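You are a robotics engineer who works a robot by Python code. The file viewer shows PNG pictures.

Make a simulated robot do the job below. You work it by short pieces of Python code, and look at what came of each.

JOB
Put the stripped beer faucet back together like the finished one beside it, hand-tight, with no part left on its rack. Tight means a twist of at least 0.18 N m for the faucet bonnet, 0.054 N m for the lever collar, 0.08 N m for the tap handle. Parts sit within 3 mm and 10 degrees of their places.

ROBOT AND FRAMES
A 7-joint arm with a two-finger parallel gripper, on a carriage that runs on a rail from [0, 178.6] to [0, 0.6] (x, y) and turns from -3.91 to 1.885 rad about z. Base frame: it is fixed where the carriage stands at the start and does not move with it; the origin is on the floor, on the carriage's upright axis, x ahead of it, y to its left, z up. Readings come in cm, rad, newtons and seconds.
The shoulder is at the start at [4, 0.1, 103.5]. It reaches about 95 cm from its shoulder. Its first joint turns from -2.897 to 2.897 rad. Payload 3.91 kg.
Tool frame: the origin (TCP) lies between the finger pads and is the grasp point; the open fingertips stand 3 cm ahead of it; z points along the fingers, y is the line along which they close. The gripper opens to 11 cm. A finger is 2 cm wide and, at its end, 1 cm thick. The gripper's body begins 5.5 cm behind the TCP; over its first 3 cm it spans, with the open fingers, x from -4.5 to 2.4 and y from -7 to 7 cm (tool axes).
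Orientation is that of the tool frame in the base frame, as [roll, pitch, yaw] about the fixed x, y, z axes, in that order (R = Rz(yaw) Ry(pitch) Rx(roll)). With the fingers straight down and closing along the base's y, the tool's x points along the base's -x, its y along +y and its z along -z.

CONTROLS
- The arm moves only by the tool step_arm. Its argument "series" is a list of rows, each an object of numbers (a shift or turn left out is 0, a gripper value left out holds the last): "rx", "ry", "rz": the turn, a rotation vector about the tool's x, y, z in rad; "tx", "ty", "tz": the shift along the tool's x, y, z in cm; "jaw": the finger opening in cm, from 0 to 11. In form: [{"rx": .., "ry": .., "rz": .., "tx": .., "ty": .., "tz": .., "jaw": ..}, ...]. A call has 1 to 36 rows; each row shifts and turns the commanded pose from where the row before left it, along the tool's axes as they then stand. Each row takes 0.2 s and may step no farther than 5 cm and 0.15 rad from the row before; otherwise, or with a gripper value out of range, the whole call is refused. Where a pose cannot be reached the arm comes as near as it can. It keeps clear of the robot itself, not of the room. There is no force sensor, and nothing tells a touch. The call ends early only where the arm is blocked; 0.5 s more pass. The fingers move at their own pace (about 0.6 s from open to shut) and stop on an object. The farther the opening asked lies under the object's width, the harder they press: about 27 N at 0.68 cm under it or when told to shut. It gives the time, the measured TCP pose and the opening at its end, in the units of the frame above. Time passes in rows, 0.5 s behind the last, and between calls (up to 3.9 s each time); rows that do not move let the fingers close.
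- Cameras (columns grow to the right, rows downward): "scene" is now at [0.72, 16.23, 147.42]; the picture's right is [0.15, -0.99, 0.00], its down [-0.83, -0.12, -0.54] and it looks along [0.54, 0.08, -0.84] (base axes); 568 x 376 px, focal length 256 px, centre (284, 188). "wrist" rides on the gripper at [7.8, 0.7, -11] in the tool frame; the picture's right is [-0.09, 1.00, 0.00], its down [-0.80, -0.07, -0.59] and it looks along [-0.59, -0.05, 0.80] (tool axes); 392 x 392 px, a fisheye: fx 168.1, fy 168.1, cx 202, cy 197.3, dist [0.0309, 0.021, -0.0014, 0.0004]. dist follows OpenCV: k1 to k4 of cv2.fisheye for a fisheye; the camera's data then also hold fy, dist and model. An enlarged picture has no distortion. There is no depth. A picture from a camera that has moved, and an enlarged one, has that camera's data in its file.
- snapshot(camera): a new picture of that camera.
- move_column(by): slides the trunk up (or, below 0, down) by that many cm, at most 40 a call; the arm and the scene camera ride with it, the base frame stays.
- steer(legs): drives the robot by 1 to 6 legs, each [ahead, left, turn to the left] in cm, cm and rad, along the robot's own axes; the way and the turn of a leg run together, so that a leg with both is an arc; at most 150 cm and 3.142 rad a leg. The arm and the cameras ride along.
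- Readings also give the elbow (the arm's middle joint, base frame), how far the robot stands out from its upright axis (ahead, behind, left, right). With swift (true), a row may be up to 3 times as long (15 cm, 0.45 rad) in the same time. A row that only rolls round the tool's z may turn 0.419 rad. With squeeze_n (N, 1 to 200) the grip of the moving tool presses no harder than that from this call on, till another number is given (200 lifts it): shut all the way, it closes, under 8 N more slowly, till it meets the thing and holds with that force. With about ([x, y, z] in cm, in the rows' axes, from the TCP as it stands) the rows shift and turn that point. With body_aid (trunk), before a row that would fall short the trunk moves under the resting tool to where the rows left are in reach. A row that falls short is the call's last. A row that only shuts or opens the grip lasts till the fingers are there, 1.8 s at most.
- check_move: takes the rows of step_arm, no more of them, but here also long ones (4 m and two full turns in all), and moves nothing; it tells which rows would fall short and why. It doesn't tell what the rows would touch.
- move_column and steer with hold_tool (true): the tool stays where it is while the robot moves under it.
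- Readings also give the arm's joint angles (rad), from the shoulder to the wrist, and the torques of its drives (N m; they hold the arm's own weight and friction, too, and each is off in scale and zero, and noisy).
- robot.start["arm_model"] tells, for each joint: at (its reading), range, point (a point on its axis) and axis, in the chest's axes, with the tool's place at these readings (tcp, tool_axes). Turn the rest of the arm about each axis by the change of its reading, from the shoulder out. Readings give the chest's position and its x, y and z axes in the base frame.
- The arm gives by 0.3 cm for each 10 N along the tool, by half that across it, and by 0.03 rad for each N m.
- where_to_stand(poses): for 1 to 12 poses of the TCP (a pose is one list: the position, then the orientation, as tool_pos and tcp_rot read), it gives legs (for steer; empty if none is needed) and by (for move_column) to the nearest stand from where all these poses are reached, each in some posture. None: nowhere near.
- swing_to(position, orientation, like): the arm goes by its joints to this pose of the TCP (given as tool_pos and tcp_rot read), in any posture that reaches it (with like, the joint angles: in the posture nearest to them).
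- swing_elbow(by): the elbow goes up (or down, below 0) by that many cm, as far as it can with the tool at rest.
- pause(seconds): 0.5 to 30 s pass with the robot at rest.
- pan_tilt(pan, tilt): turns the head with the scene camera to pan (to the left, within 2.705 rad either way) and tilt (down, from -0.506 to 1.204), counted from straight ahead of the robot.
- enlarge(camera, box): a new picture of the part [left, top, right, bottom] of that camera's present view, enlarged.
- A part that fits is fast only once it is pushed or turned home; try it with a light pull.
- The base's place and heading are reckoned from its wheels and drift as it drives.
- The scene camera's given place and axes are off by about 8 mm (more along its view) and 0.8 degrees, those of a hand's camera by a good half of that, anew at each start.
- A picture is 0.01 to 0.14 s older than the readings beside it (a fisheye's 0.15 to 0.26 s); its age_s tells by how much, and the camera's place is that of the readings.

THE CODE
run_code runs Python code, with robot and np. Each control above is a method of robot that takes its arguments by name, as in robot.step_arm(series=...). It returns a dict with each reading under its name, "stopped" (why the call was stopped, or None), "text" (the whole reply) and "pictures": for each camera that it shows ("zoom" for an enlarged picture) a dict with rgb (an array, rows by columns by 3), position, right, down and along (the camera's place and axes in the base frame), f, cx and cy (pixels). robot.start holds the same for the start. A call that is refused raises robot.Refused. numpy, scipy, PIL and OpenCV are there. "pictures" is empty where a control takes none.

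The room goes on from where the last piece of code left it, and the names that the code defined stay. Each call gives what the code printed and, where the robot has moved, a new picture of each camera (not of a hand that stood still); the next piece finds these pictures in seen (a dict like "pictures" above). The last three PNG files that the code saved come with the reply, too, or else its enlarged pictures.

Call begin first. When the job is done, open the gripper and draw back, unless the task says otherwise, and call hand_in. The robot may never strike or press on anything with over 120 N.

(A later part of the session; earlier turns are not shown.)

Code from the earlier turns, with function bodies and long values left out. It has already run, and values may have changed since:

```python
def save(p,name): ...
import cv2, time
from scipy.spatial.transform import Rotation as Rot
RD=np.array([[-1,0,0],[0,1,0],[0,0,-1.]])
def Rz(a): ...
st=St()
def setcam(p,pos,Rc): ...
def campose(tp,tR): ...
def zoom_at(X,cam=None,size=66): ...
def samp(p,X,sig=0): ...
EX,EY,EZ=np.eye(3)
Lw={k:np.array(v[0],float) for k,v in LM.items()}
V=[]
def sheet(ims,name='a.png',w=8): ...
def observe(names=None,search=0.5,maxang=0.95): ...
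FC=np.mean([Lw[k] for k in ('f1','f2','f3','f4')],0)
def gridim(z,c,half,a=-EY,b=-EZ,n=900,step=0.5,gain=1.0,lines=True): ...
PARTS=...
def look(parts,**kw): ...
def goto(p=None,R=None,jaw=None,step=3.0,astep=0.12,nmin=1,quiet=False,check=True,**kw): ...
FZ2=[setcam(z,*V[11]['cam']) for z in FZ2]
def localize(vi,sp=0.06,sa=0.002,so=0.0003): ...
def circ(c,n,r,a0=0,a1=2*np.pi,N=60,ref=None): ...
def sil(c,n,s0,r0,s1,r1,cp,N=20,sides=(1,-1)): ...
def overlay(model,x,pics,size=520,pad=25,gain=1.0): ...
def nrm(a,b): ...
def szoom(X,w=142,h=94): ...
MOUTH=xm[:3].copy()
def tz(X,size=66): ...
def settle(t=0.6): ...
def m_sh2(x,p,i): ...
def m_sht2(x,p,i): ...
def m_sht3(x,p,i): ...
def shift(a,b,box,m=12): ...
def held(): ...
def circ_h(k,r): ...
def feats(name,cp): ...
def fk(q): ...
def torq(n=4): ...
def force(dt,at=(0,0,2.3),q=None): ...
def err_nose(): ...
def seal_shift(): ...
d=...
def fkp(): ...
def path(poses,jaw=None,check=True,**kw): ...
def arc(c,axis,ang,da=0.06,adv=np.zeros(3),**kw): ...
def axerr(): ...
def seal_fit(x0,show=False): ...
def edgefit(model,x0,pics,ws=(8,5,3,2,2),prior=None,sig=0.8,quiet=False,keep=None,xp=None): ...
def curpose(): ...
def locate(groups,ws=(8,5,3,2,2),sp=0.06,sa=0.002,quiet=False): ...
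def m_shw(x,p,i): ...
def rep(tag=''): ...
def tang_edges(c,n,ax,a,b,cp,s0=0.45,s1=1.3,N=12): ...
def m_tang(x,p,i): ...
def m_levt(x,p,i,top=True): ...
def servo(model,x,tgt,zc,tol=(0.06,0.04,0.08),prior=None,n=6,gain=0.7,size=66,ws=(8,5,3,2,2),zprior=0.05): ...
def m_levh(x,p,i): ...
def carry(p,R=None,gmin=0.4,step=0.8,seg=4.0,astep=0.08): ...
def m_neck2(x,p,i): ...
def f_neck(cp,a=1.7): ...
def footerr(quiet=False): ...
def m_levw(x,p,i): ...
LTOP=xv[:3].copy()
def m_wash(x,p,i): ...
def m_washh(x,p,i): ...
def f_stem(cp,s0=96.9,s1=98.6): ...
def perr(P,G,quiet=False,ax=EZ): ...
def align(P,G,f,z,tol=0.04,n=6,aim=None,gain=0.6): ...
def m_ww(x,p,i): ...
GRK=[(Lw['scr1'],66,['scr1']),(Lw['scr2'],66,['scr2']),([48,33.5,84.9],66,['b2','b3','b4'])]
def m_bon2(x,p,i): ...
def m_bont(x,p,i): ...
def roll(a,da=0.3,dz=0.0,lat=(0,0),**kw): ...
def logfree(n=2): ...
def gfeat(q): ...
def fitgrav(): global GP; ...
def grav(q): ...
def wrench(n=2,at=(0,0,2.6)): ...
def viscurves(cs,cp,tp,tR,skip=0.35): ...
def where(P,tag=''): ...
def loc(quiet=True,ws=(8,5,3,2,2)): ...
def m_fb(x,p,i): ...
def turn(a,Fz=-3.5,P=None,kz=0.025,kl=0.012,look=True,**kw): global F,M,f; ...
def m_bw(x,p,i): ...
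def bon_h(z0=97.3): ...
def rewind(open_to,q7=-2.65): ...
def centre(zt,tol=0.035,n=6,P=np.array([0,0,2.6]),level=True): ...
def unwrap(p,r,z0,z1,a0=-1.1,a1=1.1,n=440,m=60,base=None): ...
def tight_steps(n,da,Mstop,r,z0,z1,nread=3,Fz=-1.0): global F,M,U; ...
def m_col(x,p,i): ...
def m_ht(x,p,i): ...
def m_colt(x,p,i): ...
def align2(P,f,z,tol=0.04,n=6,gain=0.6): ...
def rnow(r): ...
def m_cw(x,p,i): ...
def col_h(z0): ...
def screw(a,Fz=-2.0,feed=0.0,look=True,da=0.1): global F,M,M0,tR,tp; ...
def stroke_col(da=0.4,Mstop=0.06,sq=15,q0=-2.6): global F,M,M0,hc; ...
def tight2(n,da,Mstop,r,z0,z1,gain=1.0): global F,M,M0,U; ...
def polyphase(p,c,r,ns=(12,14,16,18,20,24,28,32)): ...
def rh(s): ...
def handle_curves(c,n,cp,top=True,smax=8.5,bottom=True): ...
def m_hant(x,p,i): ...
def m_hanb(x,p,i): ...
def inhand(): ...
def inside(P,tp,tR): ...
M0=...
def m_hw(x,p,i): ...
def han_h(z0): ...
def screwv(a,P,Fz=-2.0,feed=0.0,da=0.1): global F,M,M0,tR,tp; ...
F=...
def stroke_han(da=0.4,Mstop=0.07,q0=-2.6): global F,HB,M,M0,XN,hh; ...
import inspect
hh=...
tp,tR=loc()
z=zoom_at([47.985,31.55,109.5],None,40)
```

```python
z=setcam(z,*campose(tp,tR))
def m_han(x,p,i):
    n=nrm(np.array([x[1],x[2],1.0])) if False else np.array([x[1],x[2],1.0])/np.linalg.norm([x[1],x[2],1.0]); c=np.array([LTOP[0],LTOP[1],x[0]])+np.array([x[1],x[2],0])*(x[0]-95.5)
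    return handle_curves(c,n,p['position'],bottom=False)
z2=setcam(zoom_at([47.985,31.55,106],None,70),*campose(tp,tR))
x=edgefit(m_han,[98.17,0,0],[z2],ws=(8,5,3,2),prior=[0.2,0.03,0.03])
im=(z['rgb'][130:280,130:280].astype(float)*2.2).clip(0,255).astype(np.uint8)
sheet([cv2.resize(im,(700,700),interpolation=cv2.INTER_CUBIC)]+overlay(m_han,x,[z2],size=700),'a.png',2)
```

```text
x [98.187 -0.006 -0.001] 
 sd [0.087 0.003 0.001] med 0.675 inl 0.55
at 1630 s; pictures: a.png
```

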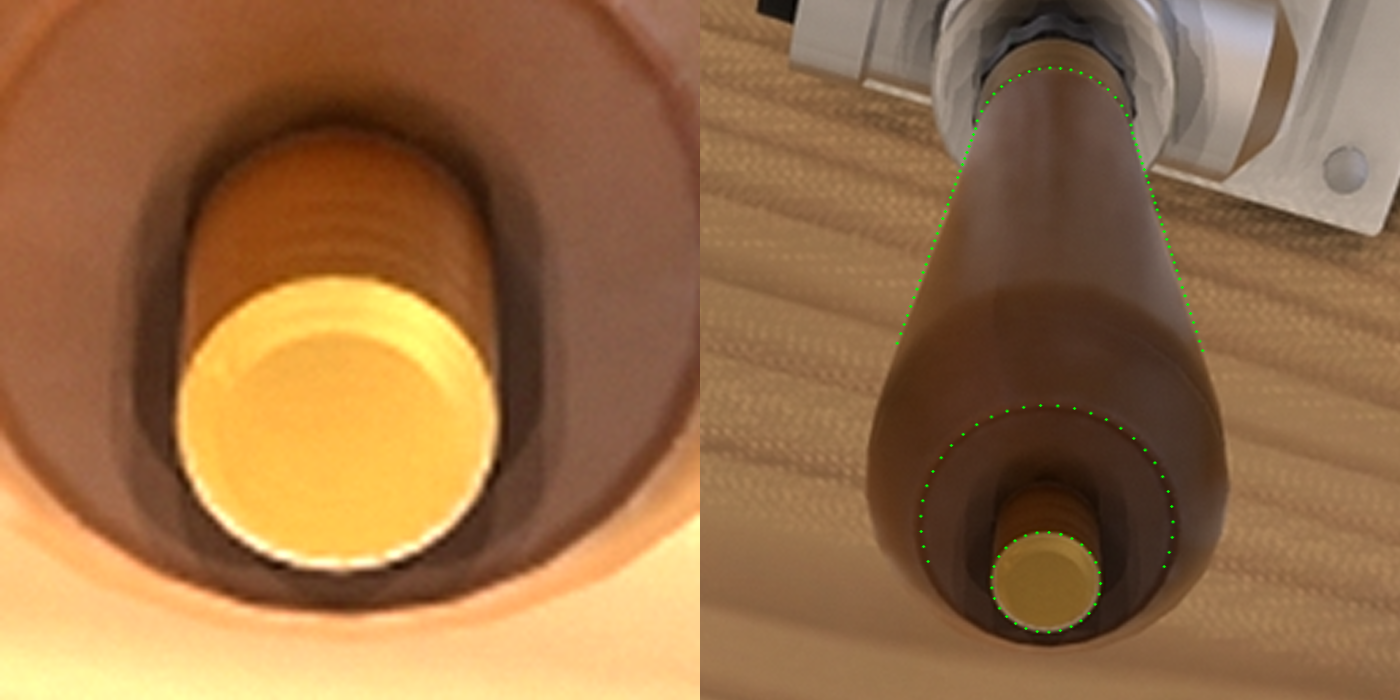

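```python
HP=[z2]
for a in (1.6,-3.2):
    roll(a,da=0.25); settle(0.5); tp,tR=loc(); print(tp,st.inl,st.last['joint angles'])
    HP.append(setcam(zoom_at([47.985,31.55,106],None,70),*campose(tp,tR)))
def m_top(x,p,i):
    c=x[:3]; cp=p['position']
    return [circ(c,EZ,0.963,-1.9,1.9,30,ref=cp),circ(c+[0,0,x[3]],EZ,x[4],N=30)]
x=edgefit(m_top,[47.92,31.54,109.18,0.97,0.398],HP,ws=(8,5,3,2,2),prior=[0.3,0.3,0.3,0.1,0.05])
sheet(overlay(m_top,x,HP,size=600),'a.png',3)
```

```text
[ 48.043  31.593 114.553] 0.8533834586466166 [-1.314, 0.616, -1.145, 1.342, 0.555, 1.522, 1.457]
[ 48.072  31.482 114.464] 0.8285714285714286 [-0.948, 0.426, -0.48, 1.342, 0.197, 1.424, -1.496]
x [ 47.96   31.544 109.048   1.006   0.401] 
 sd [0.004 0.004 0.015 0.017 0.003] med 0.358 inl 0.79
at 1636 s; pictures: scene, wrist, a.png
```

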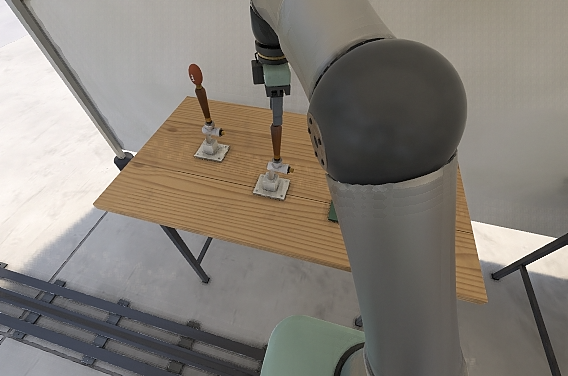

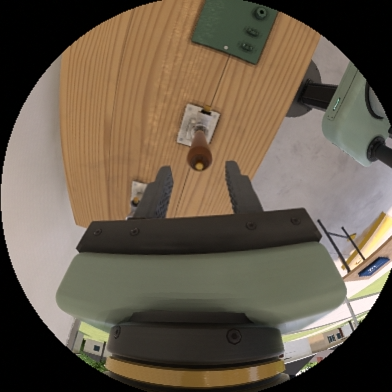

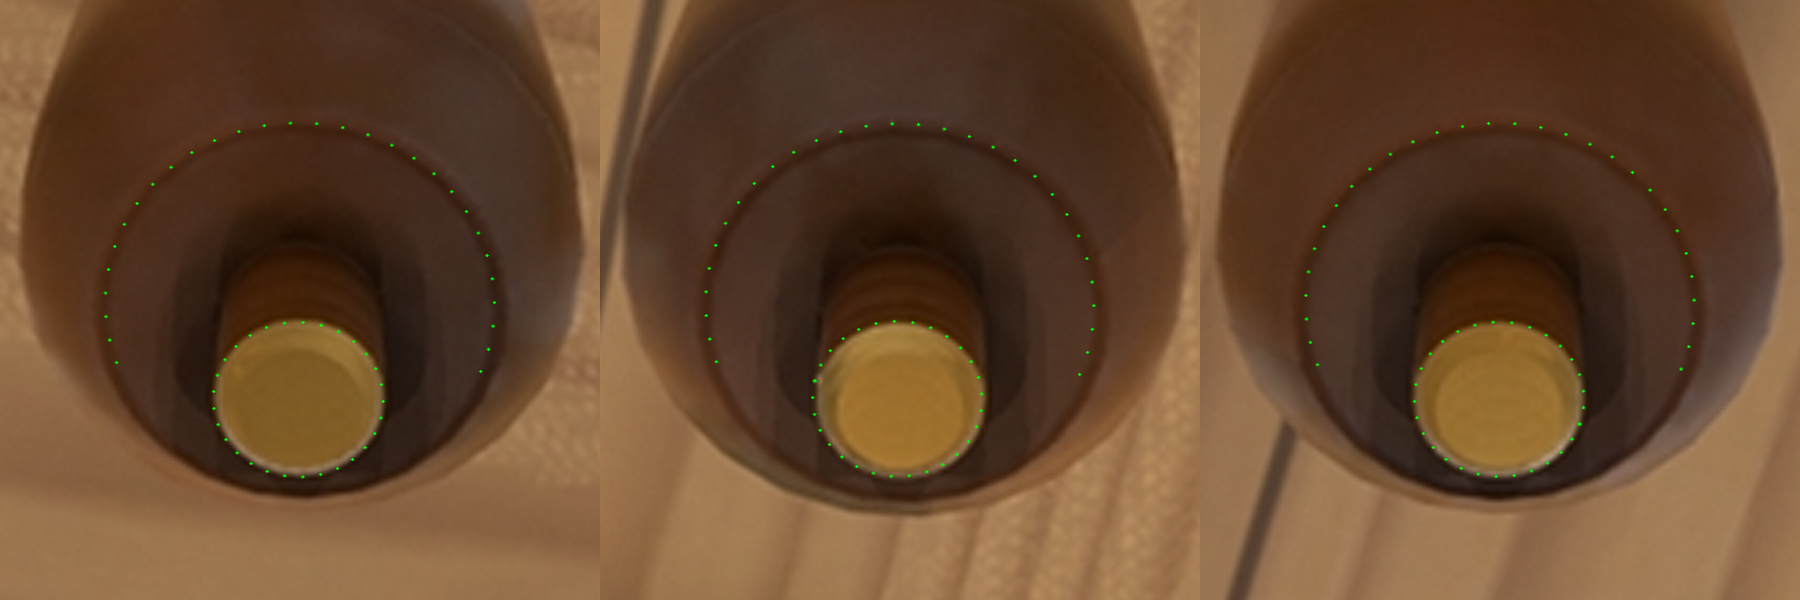

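```python
STUD=np.array([47.96,31.544,110.15])
goto(st.p+[0,0,3],step=1.5,quiet=True)
goto([55,10,115],RD,step=3,astep=0.14,quiet=True)
goto([58.3,-8.7,100],RD,jaw=6,step=3); 
PARTS['ball']=[58.3,-8.7,87.3]
ims=look(['ball']); d=localize(len(V)-1); print(Lw)
sheet([cv2.resize(p['rgb'],(470,470)) for p in [d['parts']['ball'],V[14]['parts']['ball'],V[15]['parts']['ball'],V[24]['parts']['ball'],FZ2[1],FZ2[2]]],'a.png',3)
```

```text
t 1642.2 pos [57.41, -8.94, 100.07] err [-0.89 -0.24  0.07] aerr [-0.004  0.    -0.018] gap 5.97 q [-0.424, 0.639, -0.86, 1.606, 0.517, 1.141, -0.543] stop None
Traceback (most recent call last):
  File "code123", line 4, in <module>
    goto([58.3,-8.7,100],RD,jaw=6,step=3);
    ~~~~^^^^^^^^^^^^^^^^^^^^^^^^^^^^^^^^^
  File "code23", line 16, in goto
    if np.linalg.norm(mp()-p)>0.7: raise RuntimeError('OFF '+r['text'])
                                   ^^^^^^^^^^^^^^^^^^^^^^^^^^^^^^^^^^^^
RuntimeError: OFF t: 1642.2
tool_pos: [57.41, -8.94, 100.07]
tcp_rot: [-3.138, 0.0, 3.124]
finger_gap: 5.97
joint angles: [-0.424, 0.639, -0.86, 1.606, 0.517, 1.141, -0.543]
joint torques: [0.34, -17.87, -2.8, -7.35, -0.05, -0.01, 0.06]
elbow: [27.46, 7.54, 132.46]
joints allow a turn about the tool's z of: [4.014, -2.793]
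trunk travel left (down, up): [-48.0, 11.0]
robot x, y, heading: [-0.01, -0.0, 0.004]
stands out: [63.0, 20.9, 199.4, 20.9]
chest position: [0.01, 0.11, 103.47]
chest axes: [[1.0, 0.0001, 0.0002], [-0.0001, 1.0, -0.0001], [-0.0002, 0.0001, 1.0]]
head pan, tilt: [0.25, 0.901]
at 1642 s; pictures: scene, wrist
```

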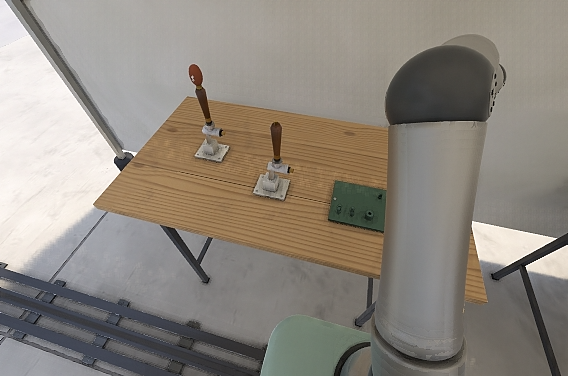

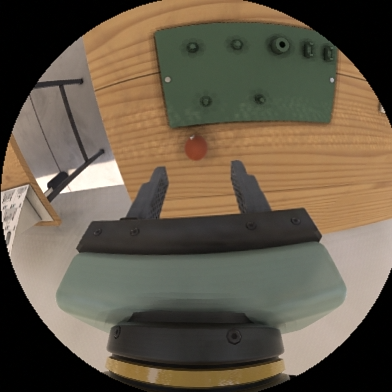

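```python
settle(0.6); st.p,st.R=curpose(); goto([58.3,-8.7,100],RD); 
PARTS['ball']=[58.3,-8.7,87.3]
ims=look(['ball']); d=localize(len(V)-1); print(Lw)
sheet([cv2.resize(p['rgb'],(470,470)) for p in [d['parts']['ball'],V[14]['parts']['ball'],V[15]['parts']['ball'],V[24]['parts']['ball'],FZ2[1],FZ2[2]]],'a.png',3)
```

```text
t 1643.4 pos [58.44, -8.67, 99.95] err [ 0.14  0.03 -0.05] aerr [ 0.003  0.003 -0.003] gap 5.97 q [-0.403, 0.66, -0.843, 1.567, 0.525, 1.157, -0.55] stop None
view 27 n 1 true-cmd [ 0.118  0.003 -0.026] [ 2.231  0.312 -2.166] res [0.031]
{'washer': array([37.871, 16.67 , 84.371]), 'scr1': array([48.007, 13.692, 85.125]), 'scr2': array([ 48.015, -12.47 ,  85.105]), 'b1': array([50.984, 37.545, 84.931]), 'b2': array([45.003, 37.545, 84.92 ]), 'b3': array([45.001, 29.571, 84.902]), 'b4': array([50.993, 29.568, 84.914]), 'f1': array([61.037, 62.474, 84.986]), 'f4': array([61.101, 54.477, 84.915]), 'f2': array([55.094, 62.488, 84.925]), 'f3': array([55.121, 54.483, 84.89 ])}
at 1644 s; pictures: scene, wrist, a.png
```

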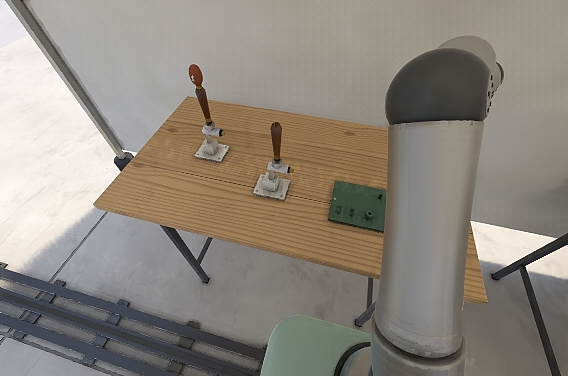

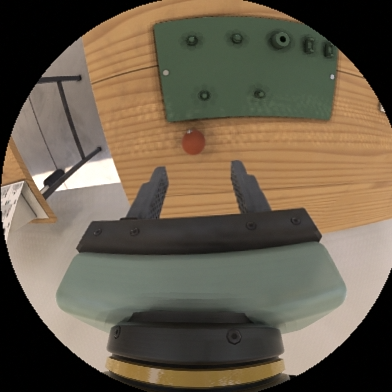

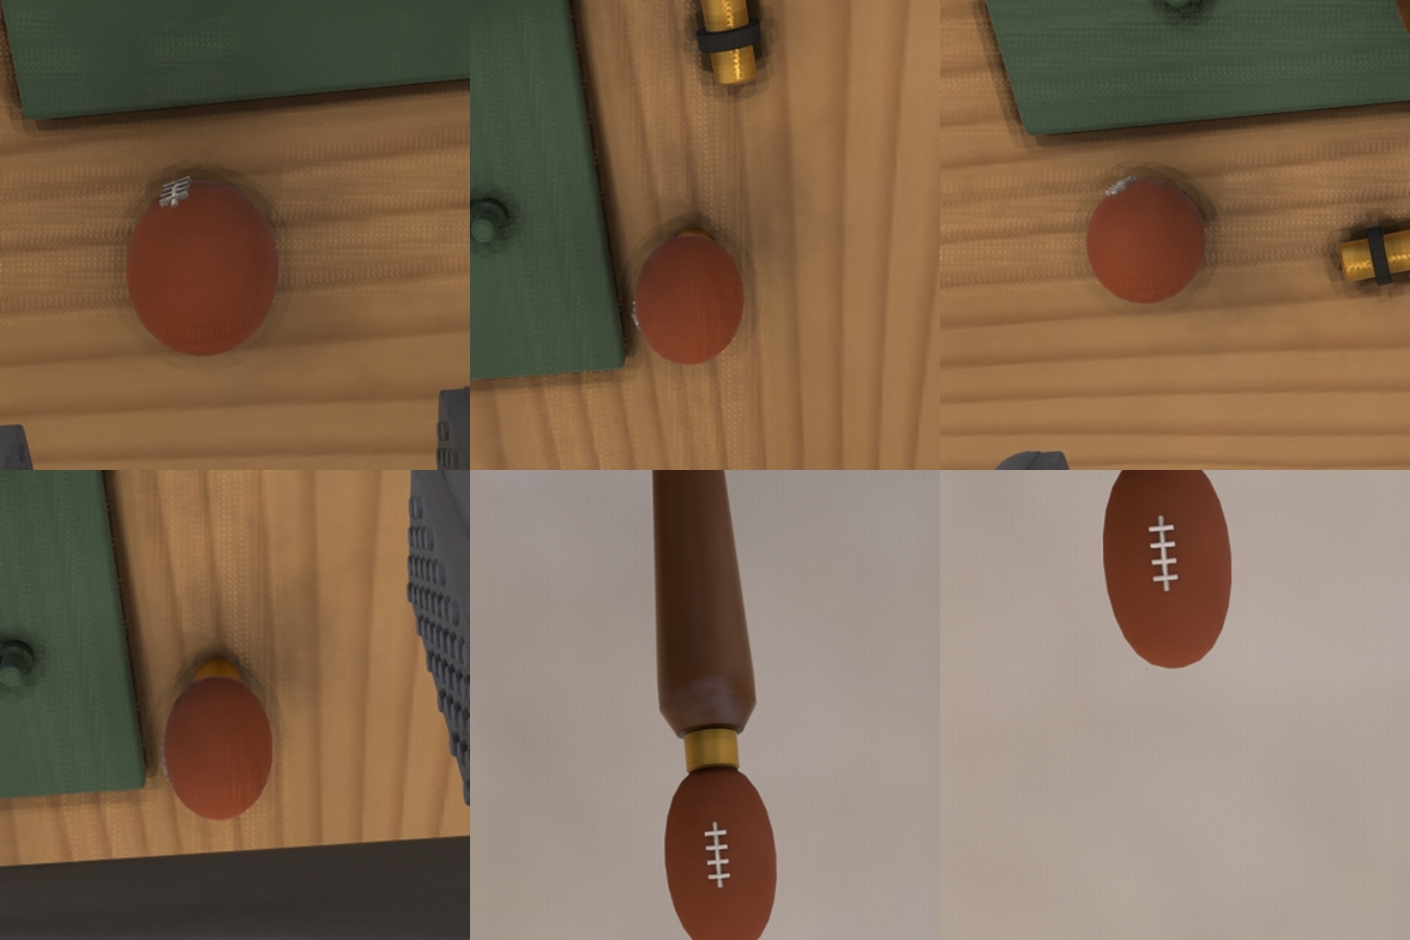

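```python
def ell(c,n,a,b,cp,N=60):
    n=np.asarray(n,float)/np.linalg.norm(n); S=a*np.eye(3)+(b-a)*np.outer(n,n); e=np.linalg.solve(S,cp-c); D=np.linalg.norm(e); u=e/D
    return c+circ(u/D,u,np.sqrt(1-1/D**2),N=N)@S.T
def m_ball(x,p,i): return [ell(x[:3],EZ,x[3],x[4],p['position'])]
BP=[d['parts']['ball'],V[14]['parts']['ball'],V[15]['parts']['ball'],V[24]['parts']['ball']]
xb=edgefit(m_ball,[58.3,-8.7,87.8,1.7,2.8],BP,ws=(25,15,8,5,3,2),prior=[1,1,1,.2,.3])
def m_fin(x,p,i): return [ell(x[:3],EZ,x[3],x[4],p['position'])]
xf=edgefit(m_fin,[58.08,56.48,113,1.7,2.8],[FZ2[1],FZ2[2]],ws=(25,15,8,5,3,2),prior=[0.02,1,1,.2,.3])
def unball(p,c,a,b,base,half=0.9,n=450,m=450,zh=1.6,off=0.04):
    an=base+np.linspace(-half,half,n); zz=np.linspace(zh,-zh,m); r=a*np.sqrt(1-(zz/b)**2)+off
    X=np.stack(np.broadcast_arrays(c[0]+r[:,None]*np.cos(an)[None],c[1]+r[:,None]*np.sin(an)[None],c[2]+zz[:,None]),-1)
    im=samp(p,X); w=np.clip(im[...,2]-0.62*im[...,0],0,None); w=np.clip(w-0.3*w.max(),0,None)
    cp=p['position']; Nn=(X-c)/np.array([a*a,a*a,b*b]); Nn/=np.linalg.norm(Nn,axis=-1,keepdims=True); vd=cp-X; vd/=np.linalg.norm(vd,axis=-1,keepdims=True); ok=(Nn*vd).sum(-1)>0.25
    w=w*ok; im=im*(0.4+0.6*ok[...,None])
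    return im.clip(0,255).astype(np.uint8),(w.sum(0)@an)/w.sum(),(w.sum(1)@zz)/w.sum()
ims=overlay(m_ball,xb,BP,size=450)+overlay(m_fin,xf,[FZ2[1],FZ2[2]],size=450)
for p,x_ in [(BP[0],xb),(FZ2[1],xf)]:
    im,an,zc=unball(p,x_[:3],x_[3],x_[4],np.pi); print(np.degrees(an),zc,p['position']); ims.append(im)
sheet(ims,'a.png',4)
```

```text
x [58.288 -9.474 87.756  1.681  2.937] 
 sd [0.006 0.009 0.021 0.006 0.033] med 0.373 inl 0.75
x [ 58.08   56.472 112.921   1.699   2.874] 
 sd [0.02  0.007 0.014 0.008 0.019] med 0.332 inl 0.69
193.80447892360831 0.48298330314378685 [ 50.934  -7.844 111.11 ]
179.81089729416743 -0.010618960067493076 [ 26.805  57.967 116.37 ]
at 1644 s; pictures: a.png
```

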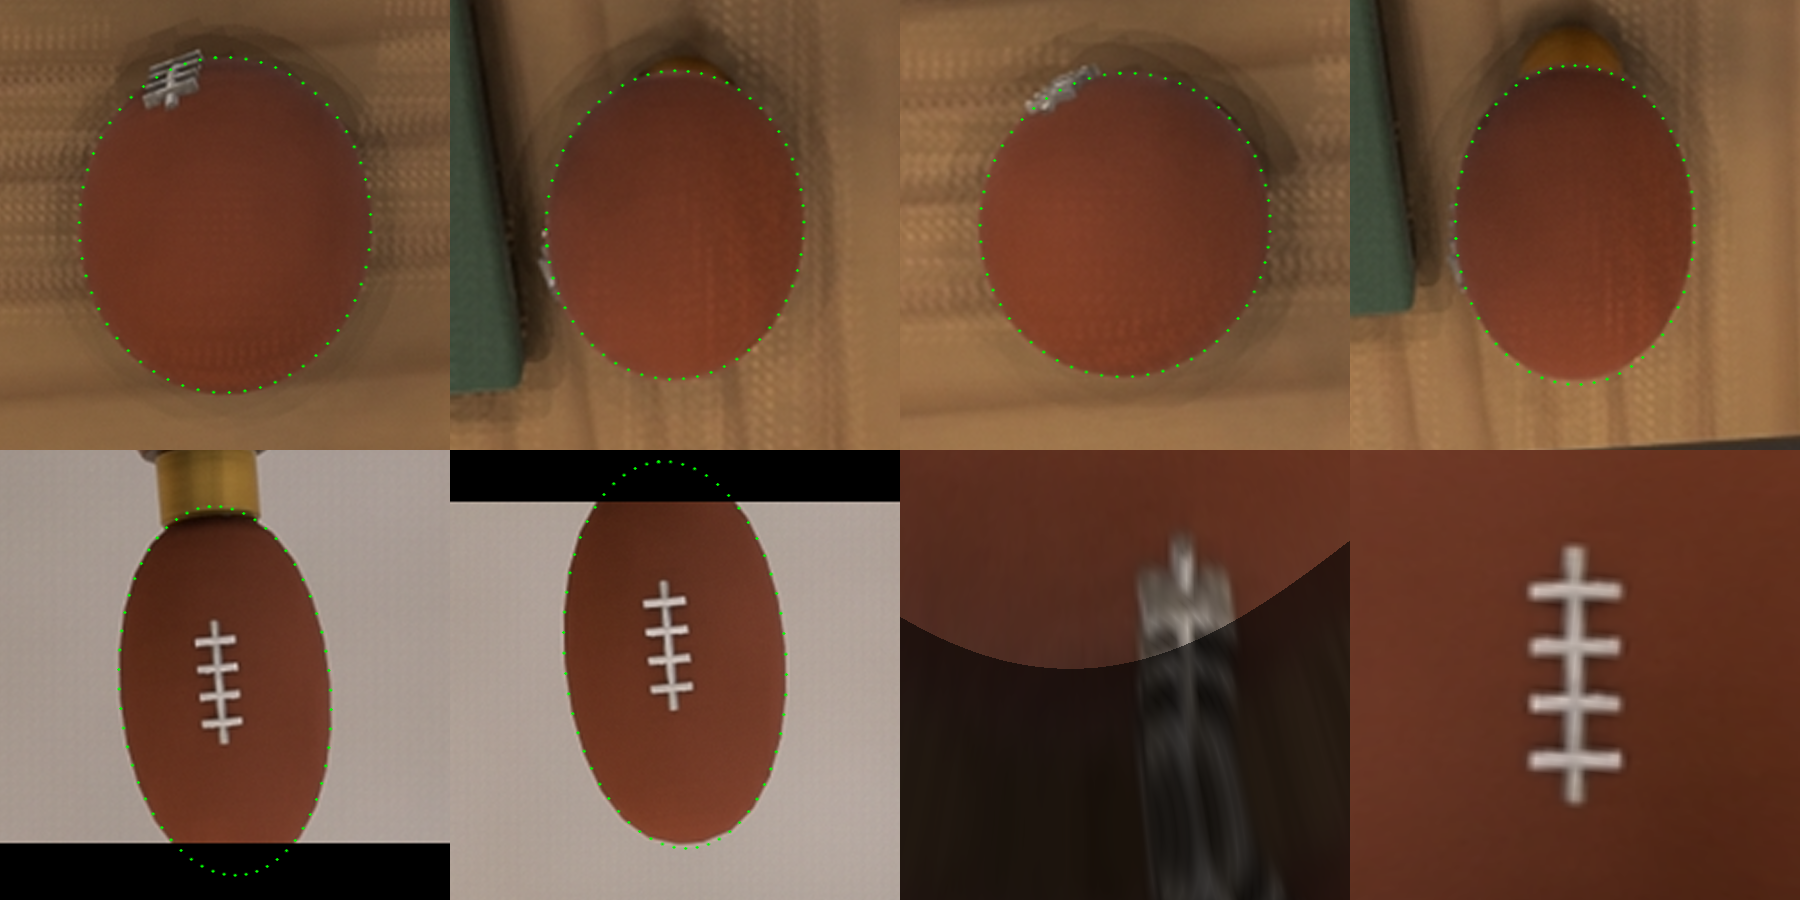

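```python
BALL=np.array([58.29,-9.47,87.78]); RB=Rz(np.radians(13.8))@RD
goto(BALL+[0,0,7.5],RB,jaw=6,step=1.5,quiet=True); settle(0.6)
tp,tR=curpose(); x=np.r_[tR.T@(BALL-tp)]
def m_bt(x,p,i): return [ell(x[:3],EZ,1.69,2.9,p['position'])]
z=tz(x,66); x=edgefit(m_bt,x,[z],ws=(12,8,5,3,2),prior=[0.4,0.4,0.08]); o1=overlay(m_bt,x,[z])
x,z=servo(m_bt,x,[0,0,3.8],[0,0,0],prior=[0.3,0.3,0.06],n=2,size=80)
print(curpose(),GRK)
sheet(o1+overlay(m_bt,x,[z]),'a.png')
```

```text
x [-0.031  0.04   7.809] 
 sd [0.026 0.009 0.052] med 0.519 inl 0.77
[0.112 0.056 3.68 ] inl 0.80
[0.118 0.055 3.777] inl 0.82
(array([58.363, -9.547, 91.491]), array([[-0.969, -0.245, -0.   ],
       [-0.245,  0.969,  0.   ],
       [ 0.   ,  0.   , -1.   ]])) [(array([48.007, 13.692, 85.125]), 66, ['scr1']), (array([ 48.015, -12.47 ,  85.105]), 66, ['scr2']), ([48, 33.5, 84.9], 66, ['b2', 'b3', 'b4'])]
at 1649 s; pictures: scene, wrist, a.png
```

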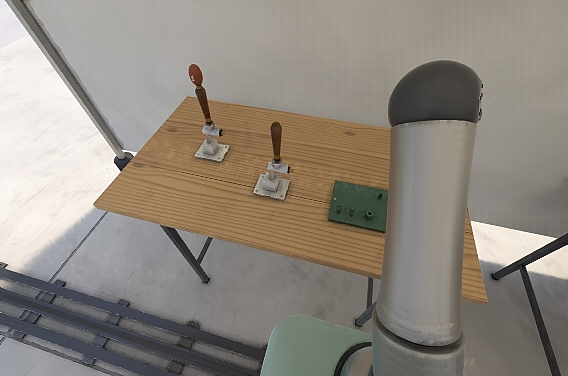

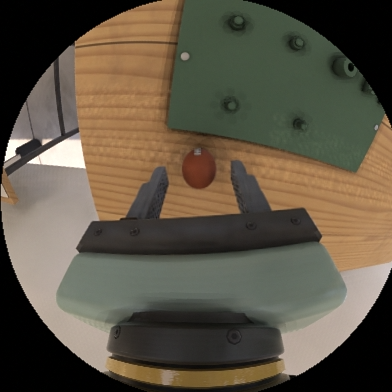

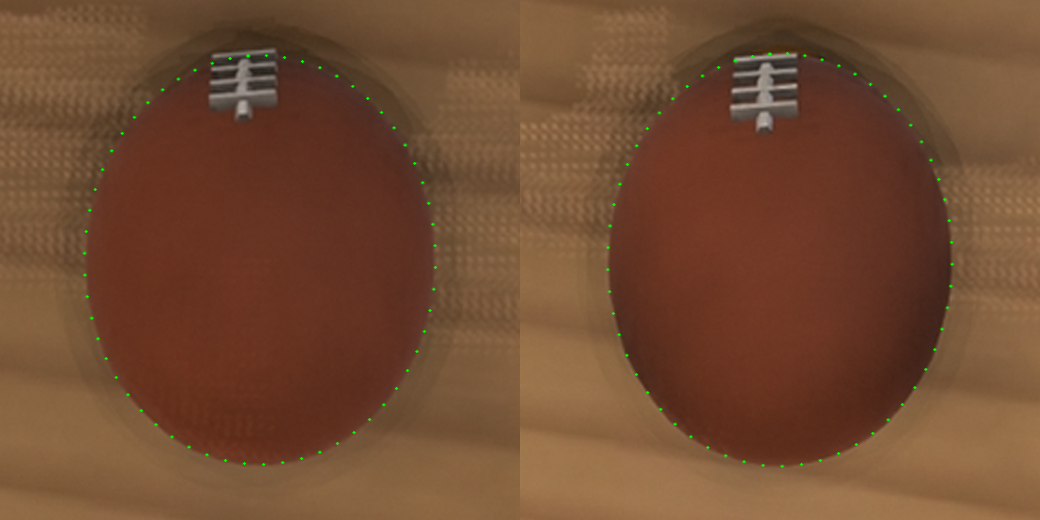

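```python
x,z=servo(m_bt,x,[0,0,0.3],[0,0,0.5],prior=[0.3,0.3,0.06],n=6,size=90,tol=(0.05,0.035,0.15))
goto(jaw=4.2,nmin=4,quiet=True); settle(0.5)
z=tz([0,0,0.8],90); x=edgefit(m_bt,x,[z],ws=(5,3,2),prior=[0.3,0.3,0.06]); print(curpose())
sheet(overlay(m_bt,x,[z],size=800,pad=90),'a.png')
```

```text
[-0.067 -0.024  0.306] inl 0.82
[-0.061  0.028  0.326] inl 0.82
[-0.065  0.07   0.222] inl 0.83
[ 0.04  -0.028  0.218] inl 0.82
x [ 0.043 -0.028  0.217] 
 sd [0.016 0.006 0.022] med 0.282 inl 0.83
(array([58.344, -9.483, 87.941]), array([[-0.97 , -0.245,  0.   ],
       [-0.245,  0.97 ,  0.   ],
       [-0.   ,  0.   , -1.   ]]))
at 1656 s; pictures: scene, wrist, a.png
```

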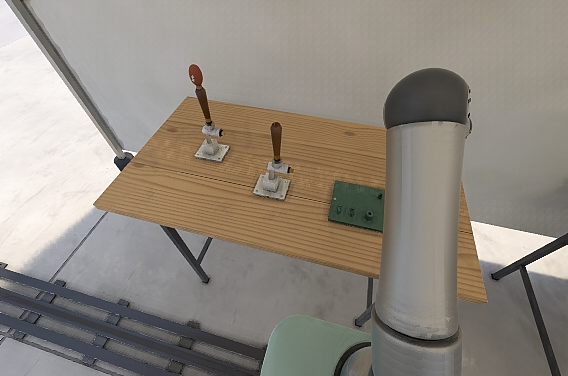

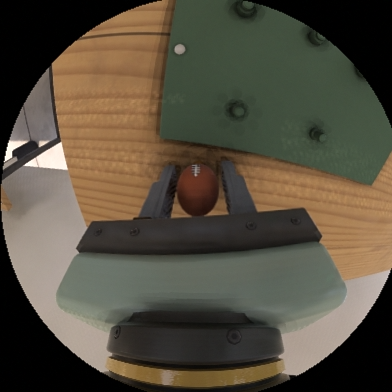

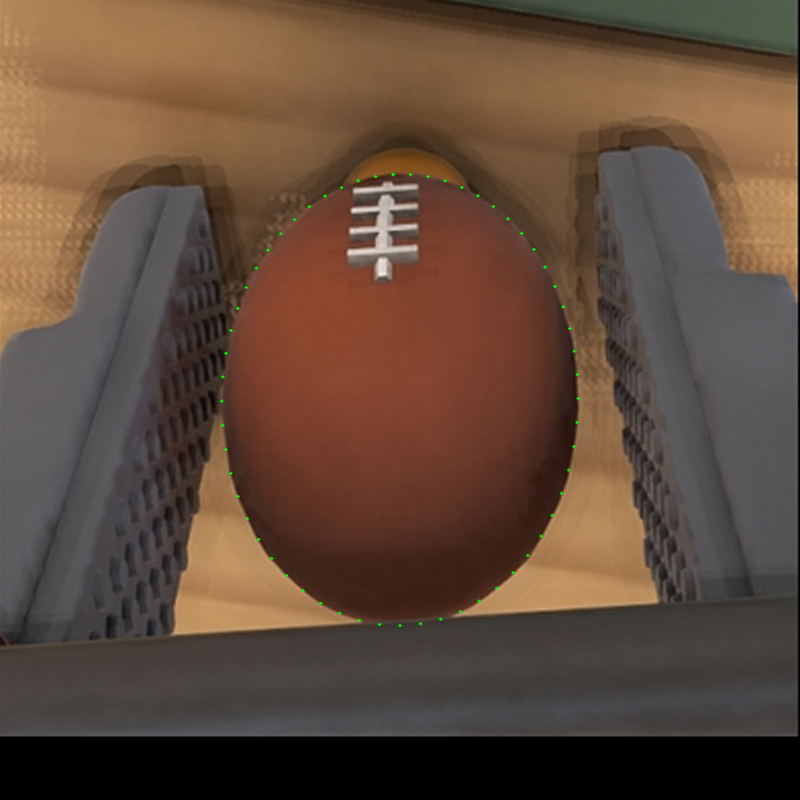

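```python
goto(jaw=3.7,nmin=3,quiet=True)
goto(jaw=0,squeeze_n=7,quiet=True); settle(0.5); print(st.last['finger_gap'])
goto(jaw=0,squeeze_n=200,nmin=3,quiet=True); settle(0.5); print(st.last['finger_gap'])
def m_bt2(x,p,i):
    n=np.array([x[3],x[4],1.]); n/=np.linalg.norm(n); cp=p['position']; e=ell(x[:3],n,1.69,2.9,cp,N=80)
    return [e,circ(x[:3]+3.8*n,n,0.8,-0.75,0.75,20,ref=cp)]
z=tz([0,0,0.8],90); xg=edgefit(m_bt2,np.r_[x,0,0],[z],ws=(5,3,2),prior=[0.3,0.3,0.06,0.05,0.05]); o1=overlay(m_bt2,xg,[z],size=700,pad=60)
carry(st.p+[0,0,1.5],gmin=3.0,step=0.3); settle(0.5)
z=tz([0,0,0.8],90); xg=edgefit(m_bt2,xg,[z],ws=(5,3,2),prior=[0.3,0.3,0.06,0.05,0.05])
sheet(o1+overlay(m_bt2,xg,[z],size=700,pad=60),'a.png')
```

```text
3.21
3.14
x [ 0.058  0.004  0.159 -0.024 -0.004] 
 sd [0.025 0.006 0.031 0.004 0.004] med 0.374 inl 0.59
t 1660.8 pos [58.27, -9.37, 89.68] err [ 0.054 -0.073  0.269] aerr [ 0.    -0.003  0.006] gap 3.14 q [-0.314, 0.77, -0.707, 1.66, 0.597, 0.939, -0.864] stop None
x [ 0.108  0.014  0.104 -0.03  -0.004] 
 sd [0.022 0.006 0.029 0.004 0.004] med 0.449 inl 0.76
at 1661 s; pictures: scene, wrist, a.png
```

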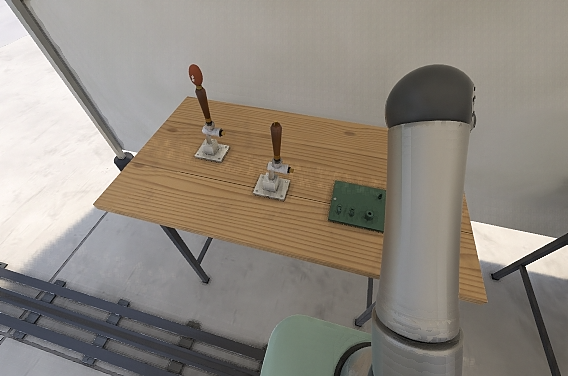

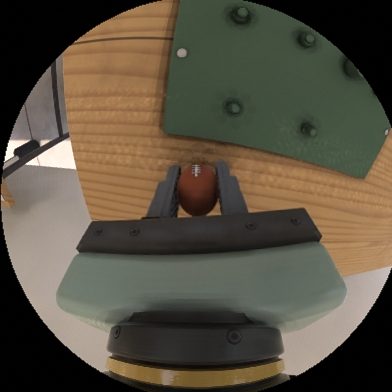

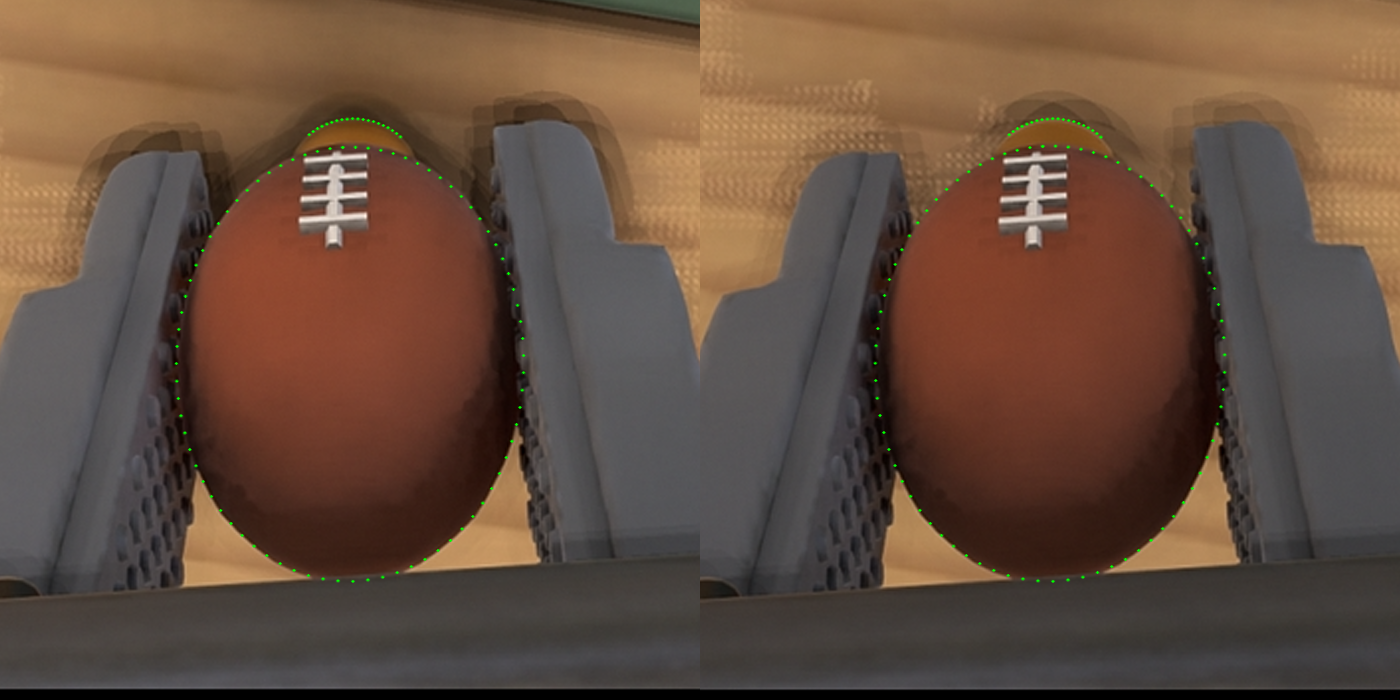

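```python
print(st.held, st.tower, st.nearc, st.handle)
carry([58.0,-8,100],gmin=3.0,step=0.8)
carry([55,5,118],gmin=3.0,step=1.2)
carry([47.96,31.54,118],RD,gmin=3.0,step=1.2)
```

```text
None [(0.45, 96.5, 99.3), (1.5, 95.85, 97.07), (0.97, 97.3, 98.15)] [48.   31.55 98.  ] False
t 1665.6 pos [58.0, -8.17, 100.2] err [ 0.   -0.17  0.2 ] aerr [-0.    -0.001  0.006] gap 3.14 q [-0.396, 0.621, -0.794, 1.587, 0.475, 1.136, -0.756] stop None
t 1672.8 pos [55.07, 4.95, 118.26] err [ 0.07 -0.05  0.26] aerr [-0.    -0.001  0.006] gap 3.14 q [-0.705, 0.414, -0.881, 1.36, 0.316, 1.513, -0.4] stop None
t 1681.1 pos [47.82, 31.32, 118.41] err [-0.14 -0.22  0.41] aerr [-0.002 -0.001  0.01 ] gap 3.14 q [-1.152, 0.483, -0.838, 1.25, 0.351, 1.553, 0.361] stop None
at 1681 s; pictures: scene, wrist
```

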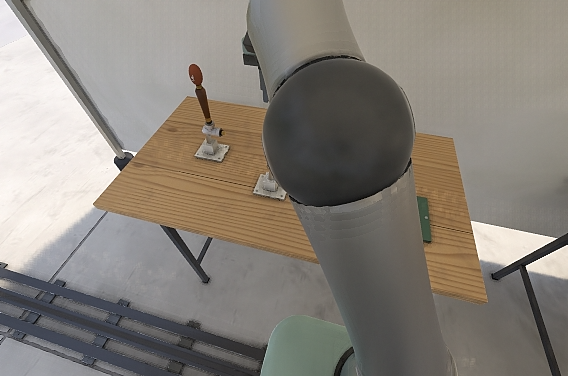

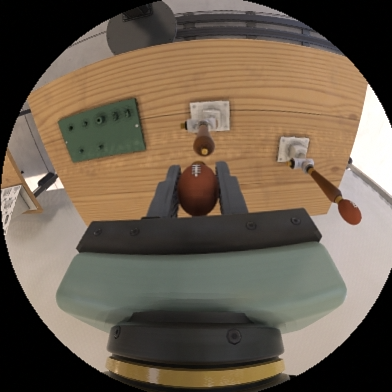

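```python
settle(0.5); st.p,st.R=curpose()
goto([47.96,31.54,117],RD,step=0.5,quiet=True); settle(0.5); logfree()
for a in (-1.57,-1.57):
    roll(a,da=0.15); settle(0.5); logfree(); print(st.last['joint angles'],st.last['finger_gap'])
    if a==-1.57 and st.last['joint angles'][6]>-2: SS=szoom([47.96,31.54,113],66,44)
save(SS,'b.png')
z=tz([0,0,0.8],90); xg=edgefit(m_bt2,xg,[z],ws=(5,3,2),prior=[0.3,0.3,0.06,0.05,0.05])
```

```text
[-0.967, 0.429, -0.517, 1.281, 0.208, 1.485, -1.098] 3.14
[-0.803, 0.401, -0.265, 1.281, 0.106, 1.471, -2.587] 3.14
x [ 0.123  0.019  0.082 -0.033 -0.002] 
 sd [0.021 0.006 0.028 0.004 0.005] med 0.489 inl 0.59
at 1692 s; pictures: scene, wrist, b.png
```

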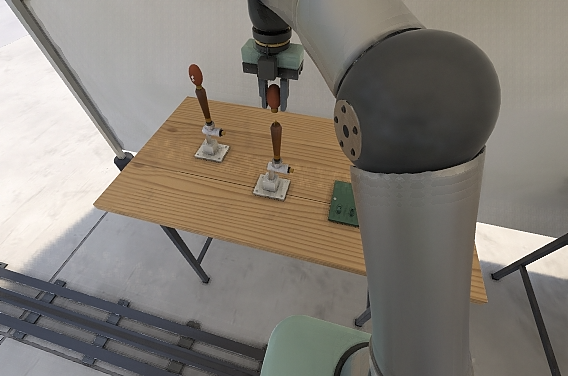

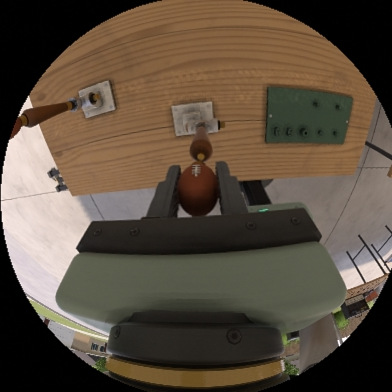

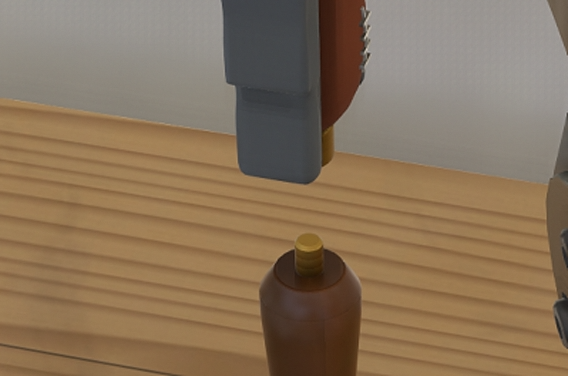

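```python
LTOP0=LTOP.copy(); LTOP=np.array([47.96,31.544,110.15])
HB0=np.array([47.965,31.545,98.1])
st.tower=[(1.5,95.85,97.07),(0.97,97.3,98.15),(0.92,98,100.5),(1.08,100.5,103),(1.25,103,105.5),(1.3,105.5,107.7),(0.4,109,110.1)]
st.held=(1.3,-2.6,3.95)
def near_top(cp):
    c=np.array([47.96,31.544,109.05])
    return [circ(c,EZ,0.963,-1.0,1.0,30,ref=cp)]+sil(HB0,EZ,2.0,rh(2.0),8.5,rh(8.5),cp,N=30)
st.near=near_top; st.nearc=np.array([47.96,31.544,105.5])
def loc(quiet=True,ws=(8,5,3,2,2)):
    tp,tR=curpose(); cp=campose(tp,tR)[0]; G=[(st.nearc,66,[lambda cp_,v=near_top(cp):v])]
    mouth=[circ(MOUTH,EY,1.408,-1.25,1.25,30,ref=cp)]+sil(MOUTH,EY,0.15,1.408,0.8,1.408,cp,N=8)
    for c,size,cs in [([48,33.5,84.9],66,[circ_h(k,0.405) for k in('b1','b2','b3','b4')]),(Lw['scr1'],66,[circ_h('scr1',0.386)]),(FC,66,[circ_h(k,0.405) for k in('f2','f3','f4')])]:
        v=viscurves(cs,cp,tp,tR)
        if v and len(G)<4: G.append((c,size,[lambda cp,v=v:v]))
    return locate(G,ws=ws,quiet=quiet)
fitgrav()
PF=np.array([0.03,0.005,3.95])
f,tR=where(PF); ov=st.ov
Rc=Rot.from_rotvec(np.cross(tR[:,2],-EZ)).as_matrix(); goto(st.p,Rc@st.R,quiet=True); settle(0.5); f,tR=where(PF)
f=align2(PF,f,110.65)
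SS=szoom([47.96,31.54,111],48,32); save(SS,'b.png')
sheet(ov+st.ov,'a.png',4)
```

```text
n 42 rms [0.05  0.118 0.041 0.068 0.01  0.008 0.017] scale [-0.    -0.028  0.017  0.015 -0.006  0.006  0.   ] off [ 0.648 -0.022  1.845 -0.35   0.084 -0.461  0.039]
 part [  0.097   0.211 112.865] axis [-0.002  0.005] inl 0.70 q7 -2.587
 part [  0.121   0.088 112.802] axis [ 0.001 -0.005] inl 0.77 q7 -2.585
 part [  0.035   0.152 110.684] axis [ 0.003 -0.004] inl 0.73 q7 -2.583
 part [  0.063   0.066 110.683] axis [ 0.003 -0.004] inl 0.72 q7 -2.585
 part [ -0.028   0.038 110.716] axis [ 0.003 -0.004] inl 0.72 q7 -2.583
at 1698 s; pictures: scene, wrist, b.png, a.png
```

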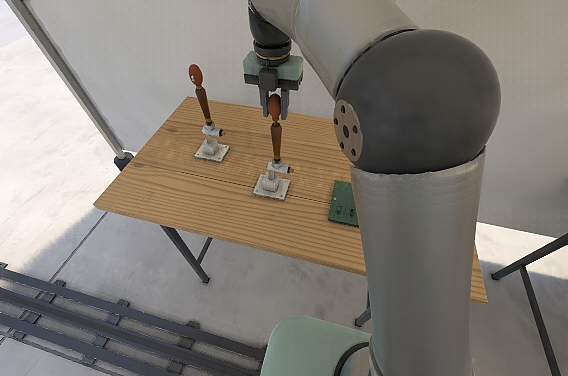

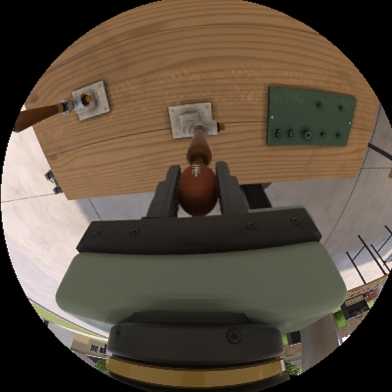

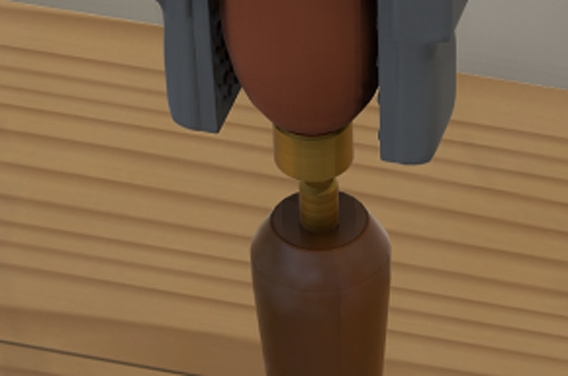

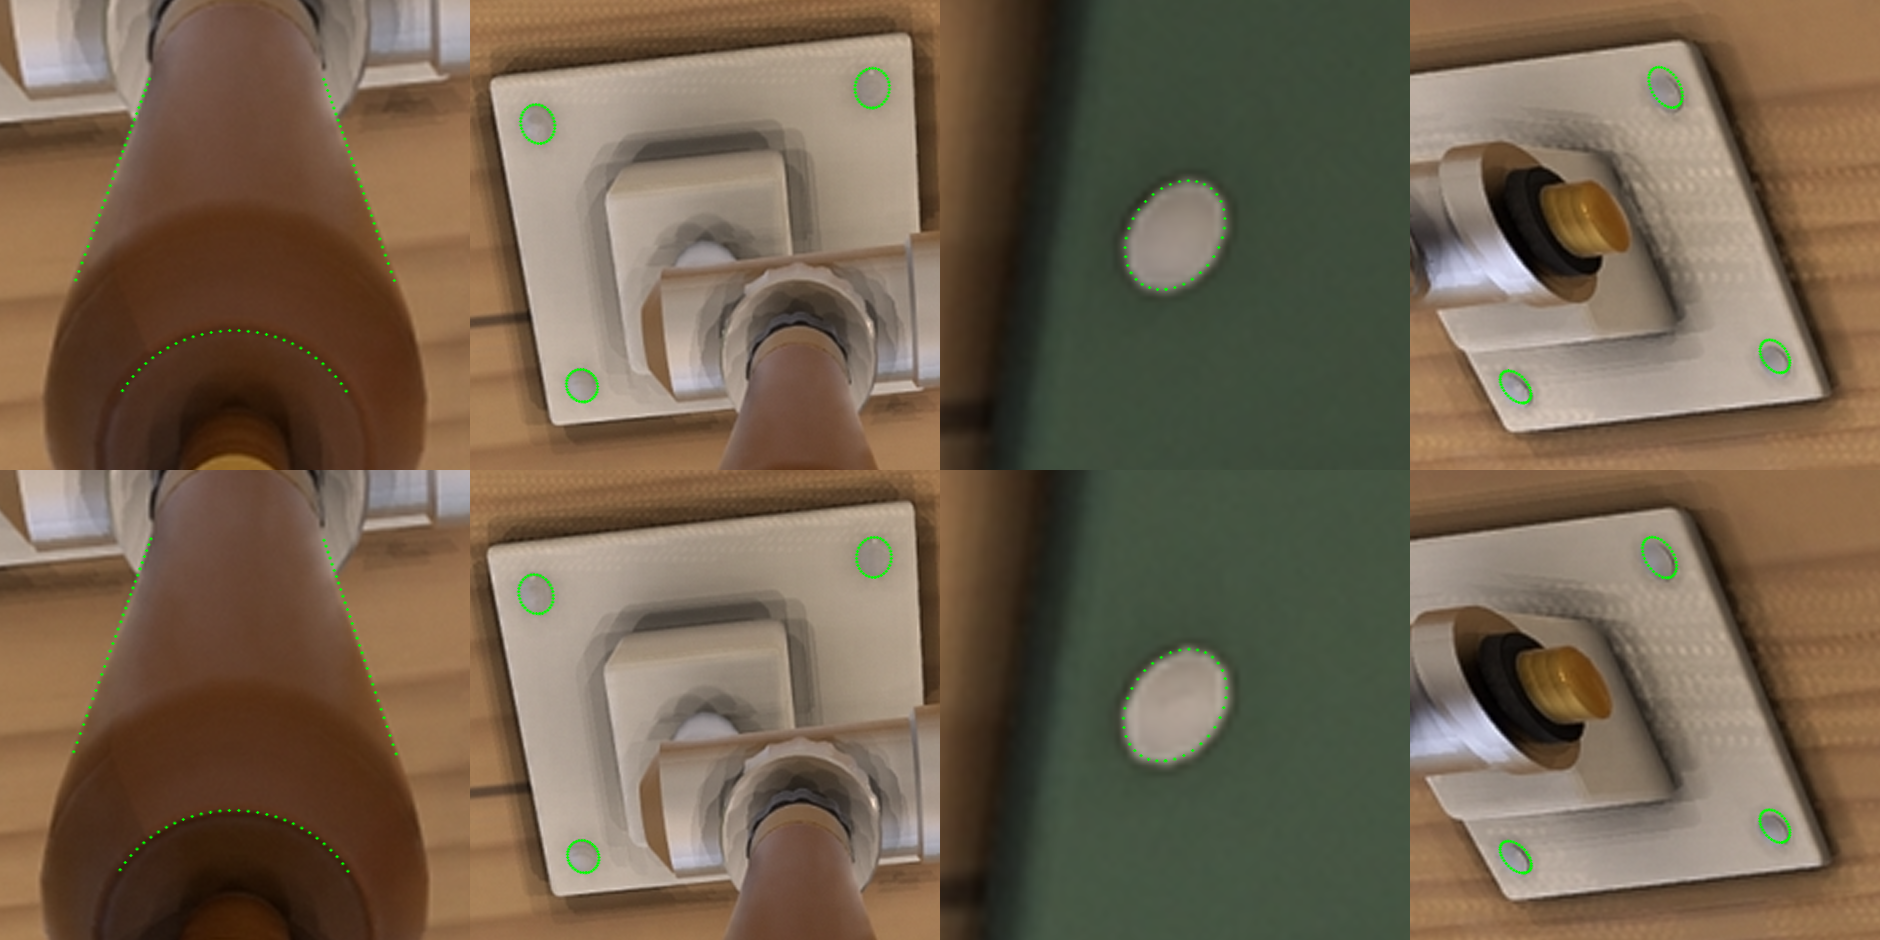

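```python
logfree(); fitgrav(); print(wrench(at=PF))
for it in range(12):
    e=np.array([LTOP[0],LTOP[1]-0.02])-f[:2]
    r=goto(st.p+[0.5*e[0],0.5*e[1],-0.25 if f[2]>110.45 else -0.1],step=0.1,quiet=True); F0,M0=rnow(r); F,M=wrench(1,at=PF)
    f,tR=where(PF); print('    F0',F0,'F',F,'M %.3f'%M)
    if F0[2]<-3 or np.linalg.norm(F0[:2])>5 or f[2]<109.25: break
SS=szoom([47.96,31.54,111],48,32); save(SS,'b.png')
z=tz([0,0,2.0],90); xg=edgefit(m_bt2,xg,[z],ws=(5,3,2),prior=[0.3,0.3,0.06,0.05,0.05]); save(z,'a.png')
```

```text
n 43 rms [0.049 0.116 0.041 0.067 0.01  0.007 0.017] scale [ 0.    -0.028  0.017  0.015 -0.006  0.007  0.   ] off [ 0.648 -0.022  1.844 -0.353  0.08  -0.474  0.039]
(array([ 0.024, -0.029,  0.017]), np.float64(-0.009012742945155451))
 part [  0.013  -0.153 110.355] axis [ 0.003 -0.004] inl 0.73 q7 -2.587
    F0 [ 0.352 -0.251 -0.225] F [ 0.091 -0.03  -0.124] M -0.009
 part [  0.002  -0.051 110.266] axis [ 0.004 -0.004] inl 0.67 q7 -2.585
    F0 [-0.067  0.19  -0.274] F [-0.011 -0.047  0.175] M -0.009
 part [ -0.007   0.051 110.282] axis [ 0.003 -0.004] inl 0.70 q7 -2.583
    F0 [0.028 0.139 0.038] F [-0.056 -0.015  0.118] M 0.001
 part [ -0.007  -0.05  110.119] axis [ 0.002 -0.004] inl 0.71 q7 -2.585
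    F0 [ 0.318 -0.243 -0.048] F [0.064 0.018 0.127] M 0.001
 part [  0.031   0.017 110.061] axis [ 0.003 -0.004] inl 0.73 q7 -2.585
    F0 [ 0.419 -0.227 -0.7  ] F [ 0.06  -0.109 -0.001] M 0.001
 part [ -0.034  -0.015 109.976] axis [ 0.002 -0.004] inl 0.71 q7 -2.583
    F0 [-0.618 -0.107 -1.017] F [-0.448  0.03  -0.577] M -0.009
 part [ -0.002  -0.016 109.883] axis [ 0.002 -0.004] inl 0.73 q7 -2.585
    F0 [-0.247 -0.049 -0.89 ] F [-0.181  0.145 -0.072] M -0.009
 part [ -0.008  -0.019 109.709] axis [ 0.003 -0.004] inl 0.70 q7 -2.585
    F0 [ 0.204  0.097 -0.928] F [-0.09  -0.048  0.144] M -0.009
 part [ -0.005  -0.02  109.611] axis [ 0.003 -0.004] inl 0.71 q7 -2.585
    F0 [ 0.226  0.027 -0.449] F [-0.12  -0.037  0.123] M -0.019
 part [ -0.051  -0.025 109.481] axis [ 0.003 -0.004] inl 0.73 q7 -2.583
    F0 [-1.806 -0.339 -0.838] F [-1.491 -0.411 -0.689] M -0.009
 part [ -0.026  -0.065 109.368] axis [ 0.002 -0.003] inl 0.73 q7 -2.587
    F0 [-0.095 -1.598 -1.041] F [-0.238 -1.775 -0.515] M -0.009
 part [ -0.036   0.004 109.252] axis [ 0.002 -0.004] inl 0.73 q7 -2.583
    F0 [-0.247  0.507 -0.471] F [-0.057  0.034  0.159] M -0.009
x [ 0.152  0.012  0.073 -0.025 -0.005] 
 sd [0.022 0.006 0.029 0.004 0.004] med 0.431 inl 0.64
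at 1725 s; pictures: scene, wrist, b.png, a.png
```

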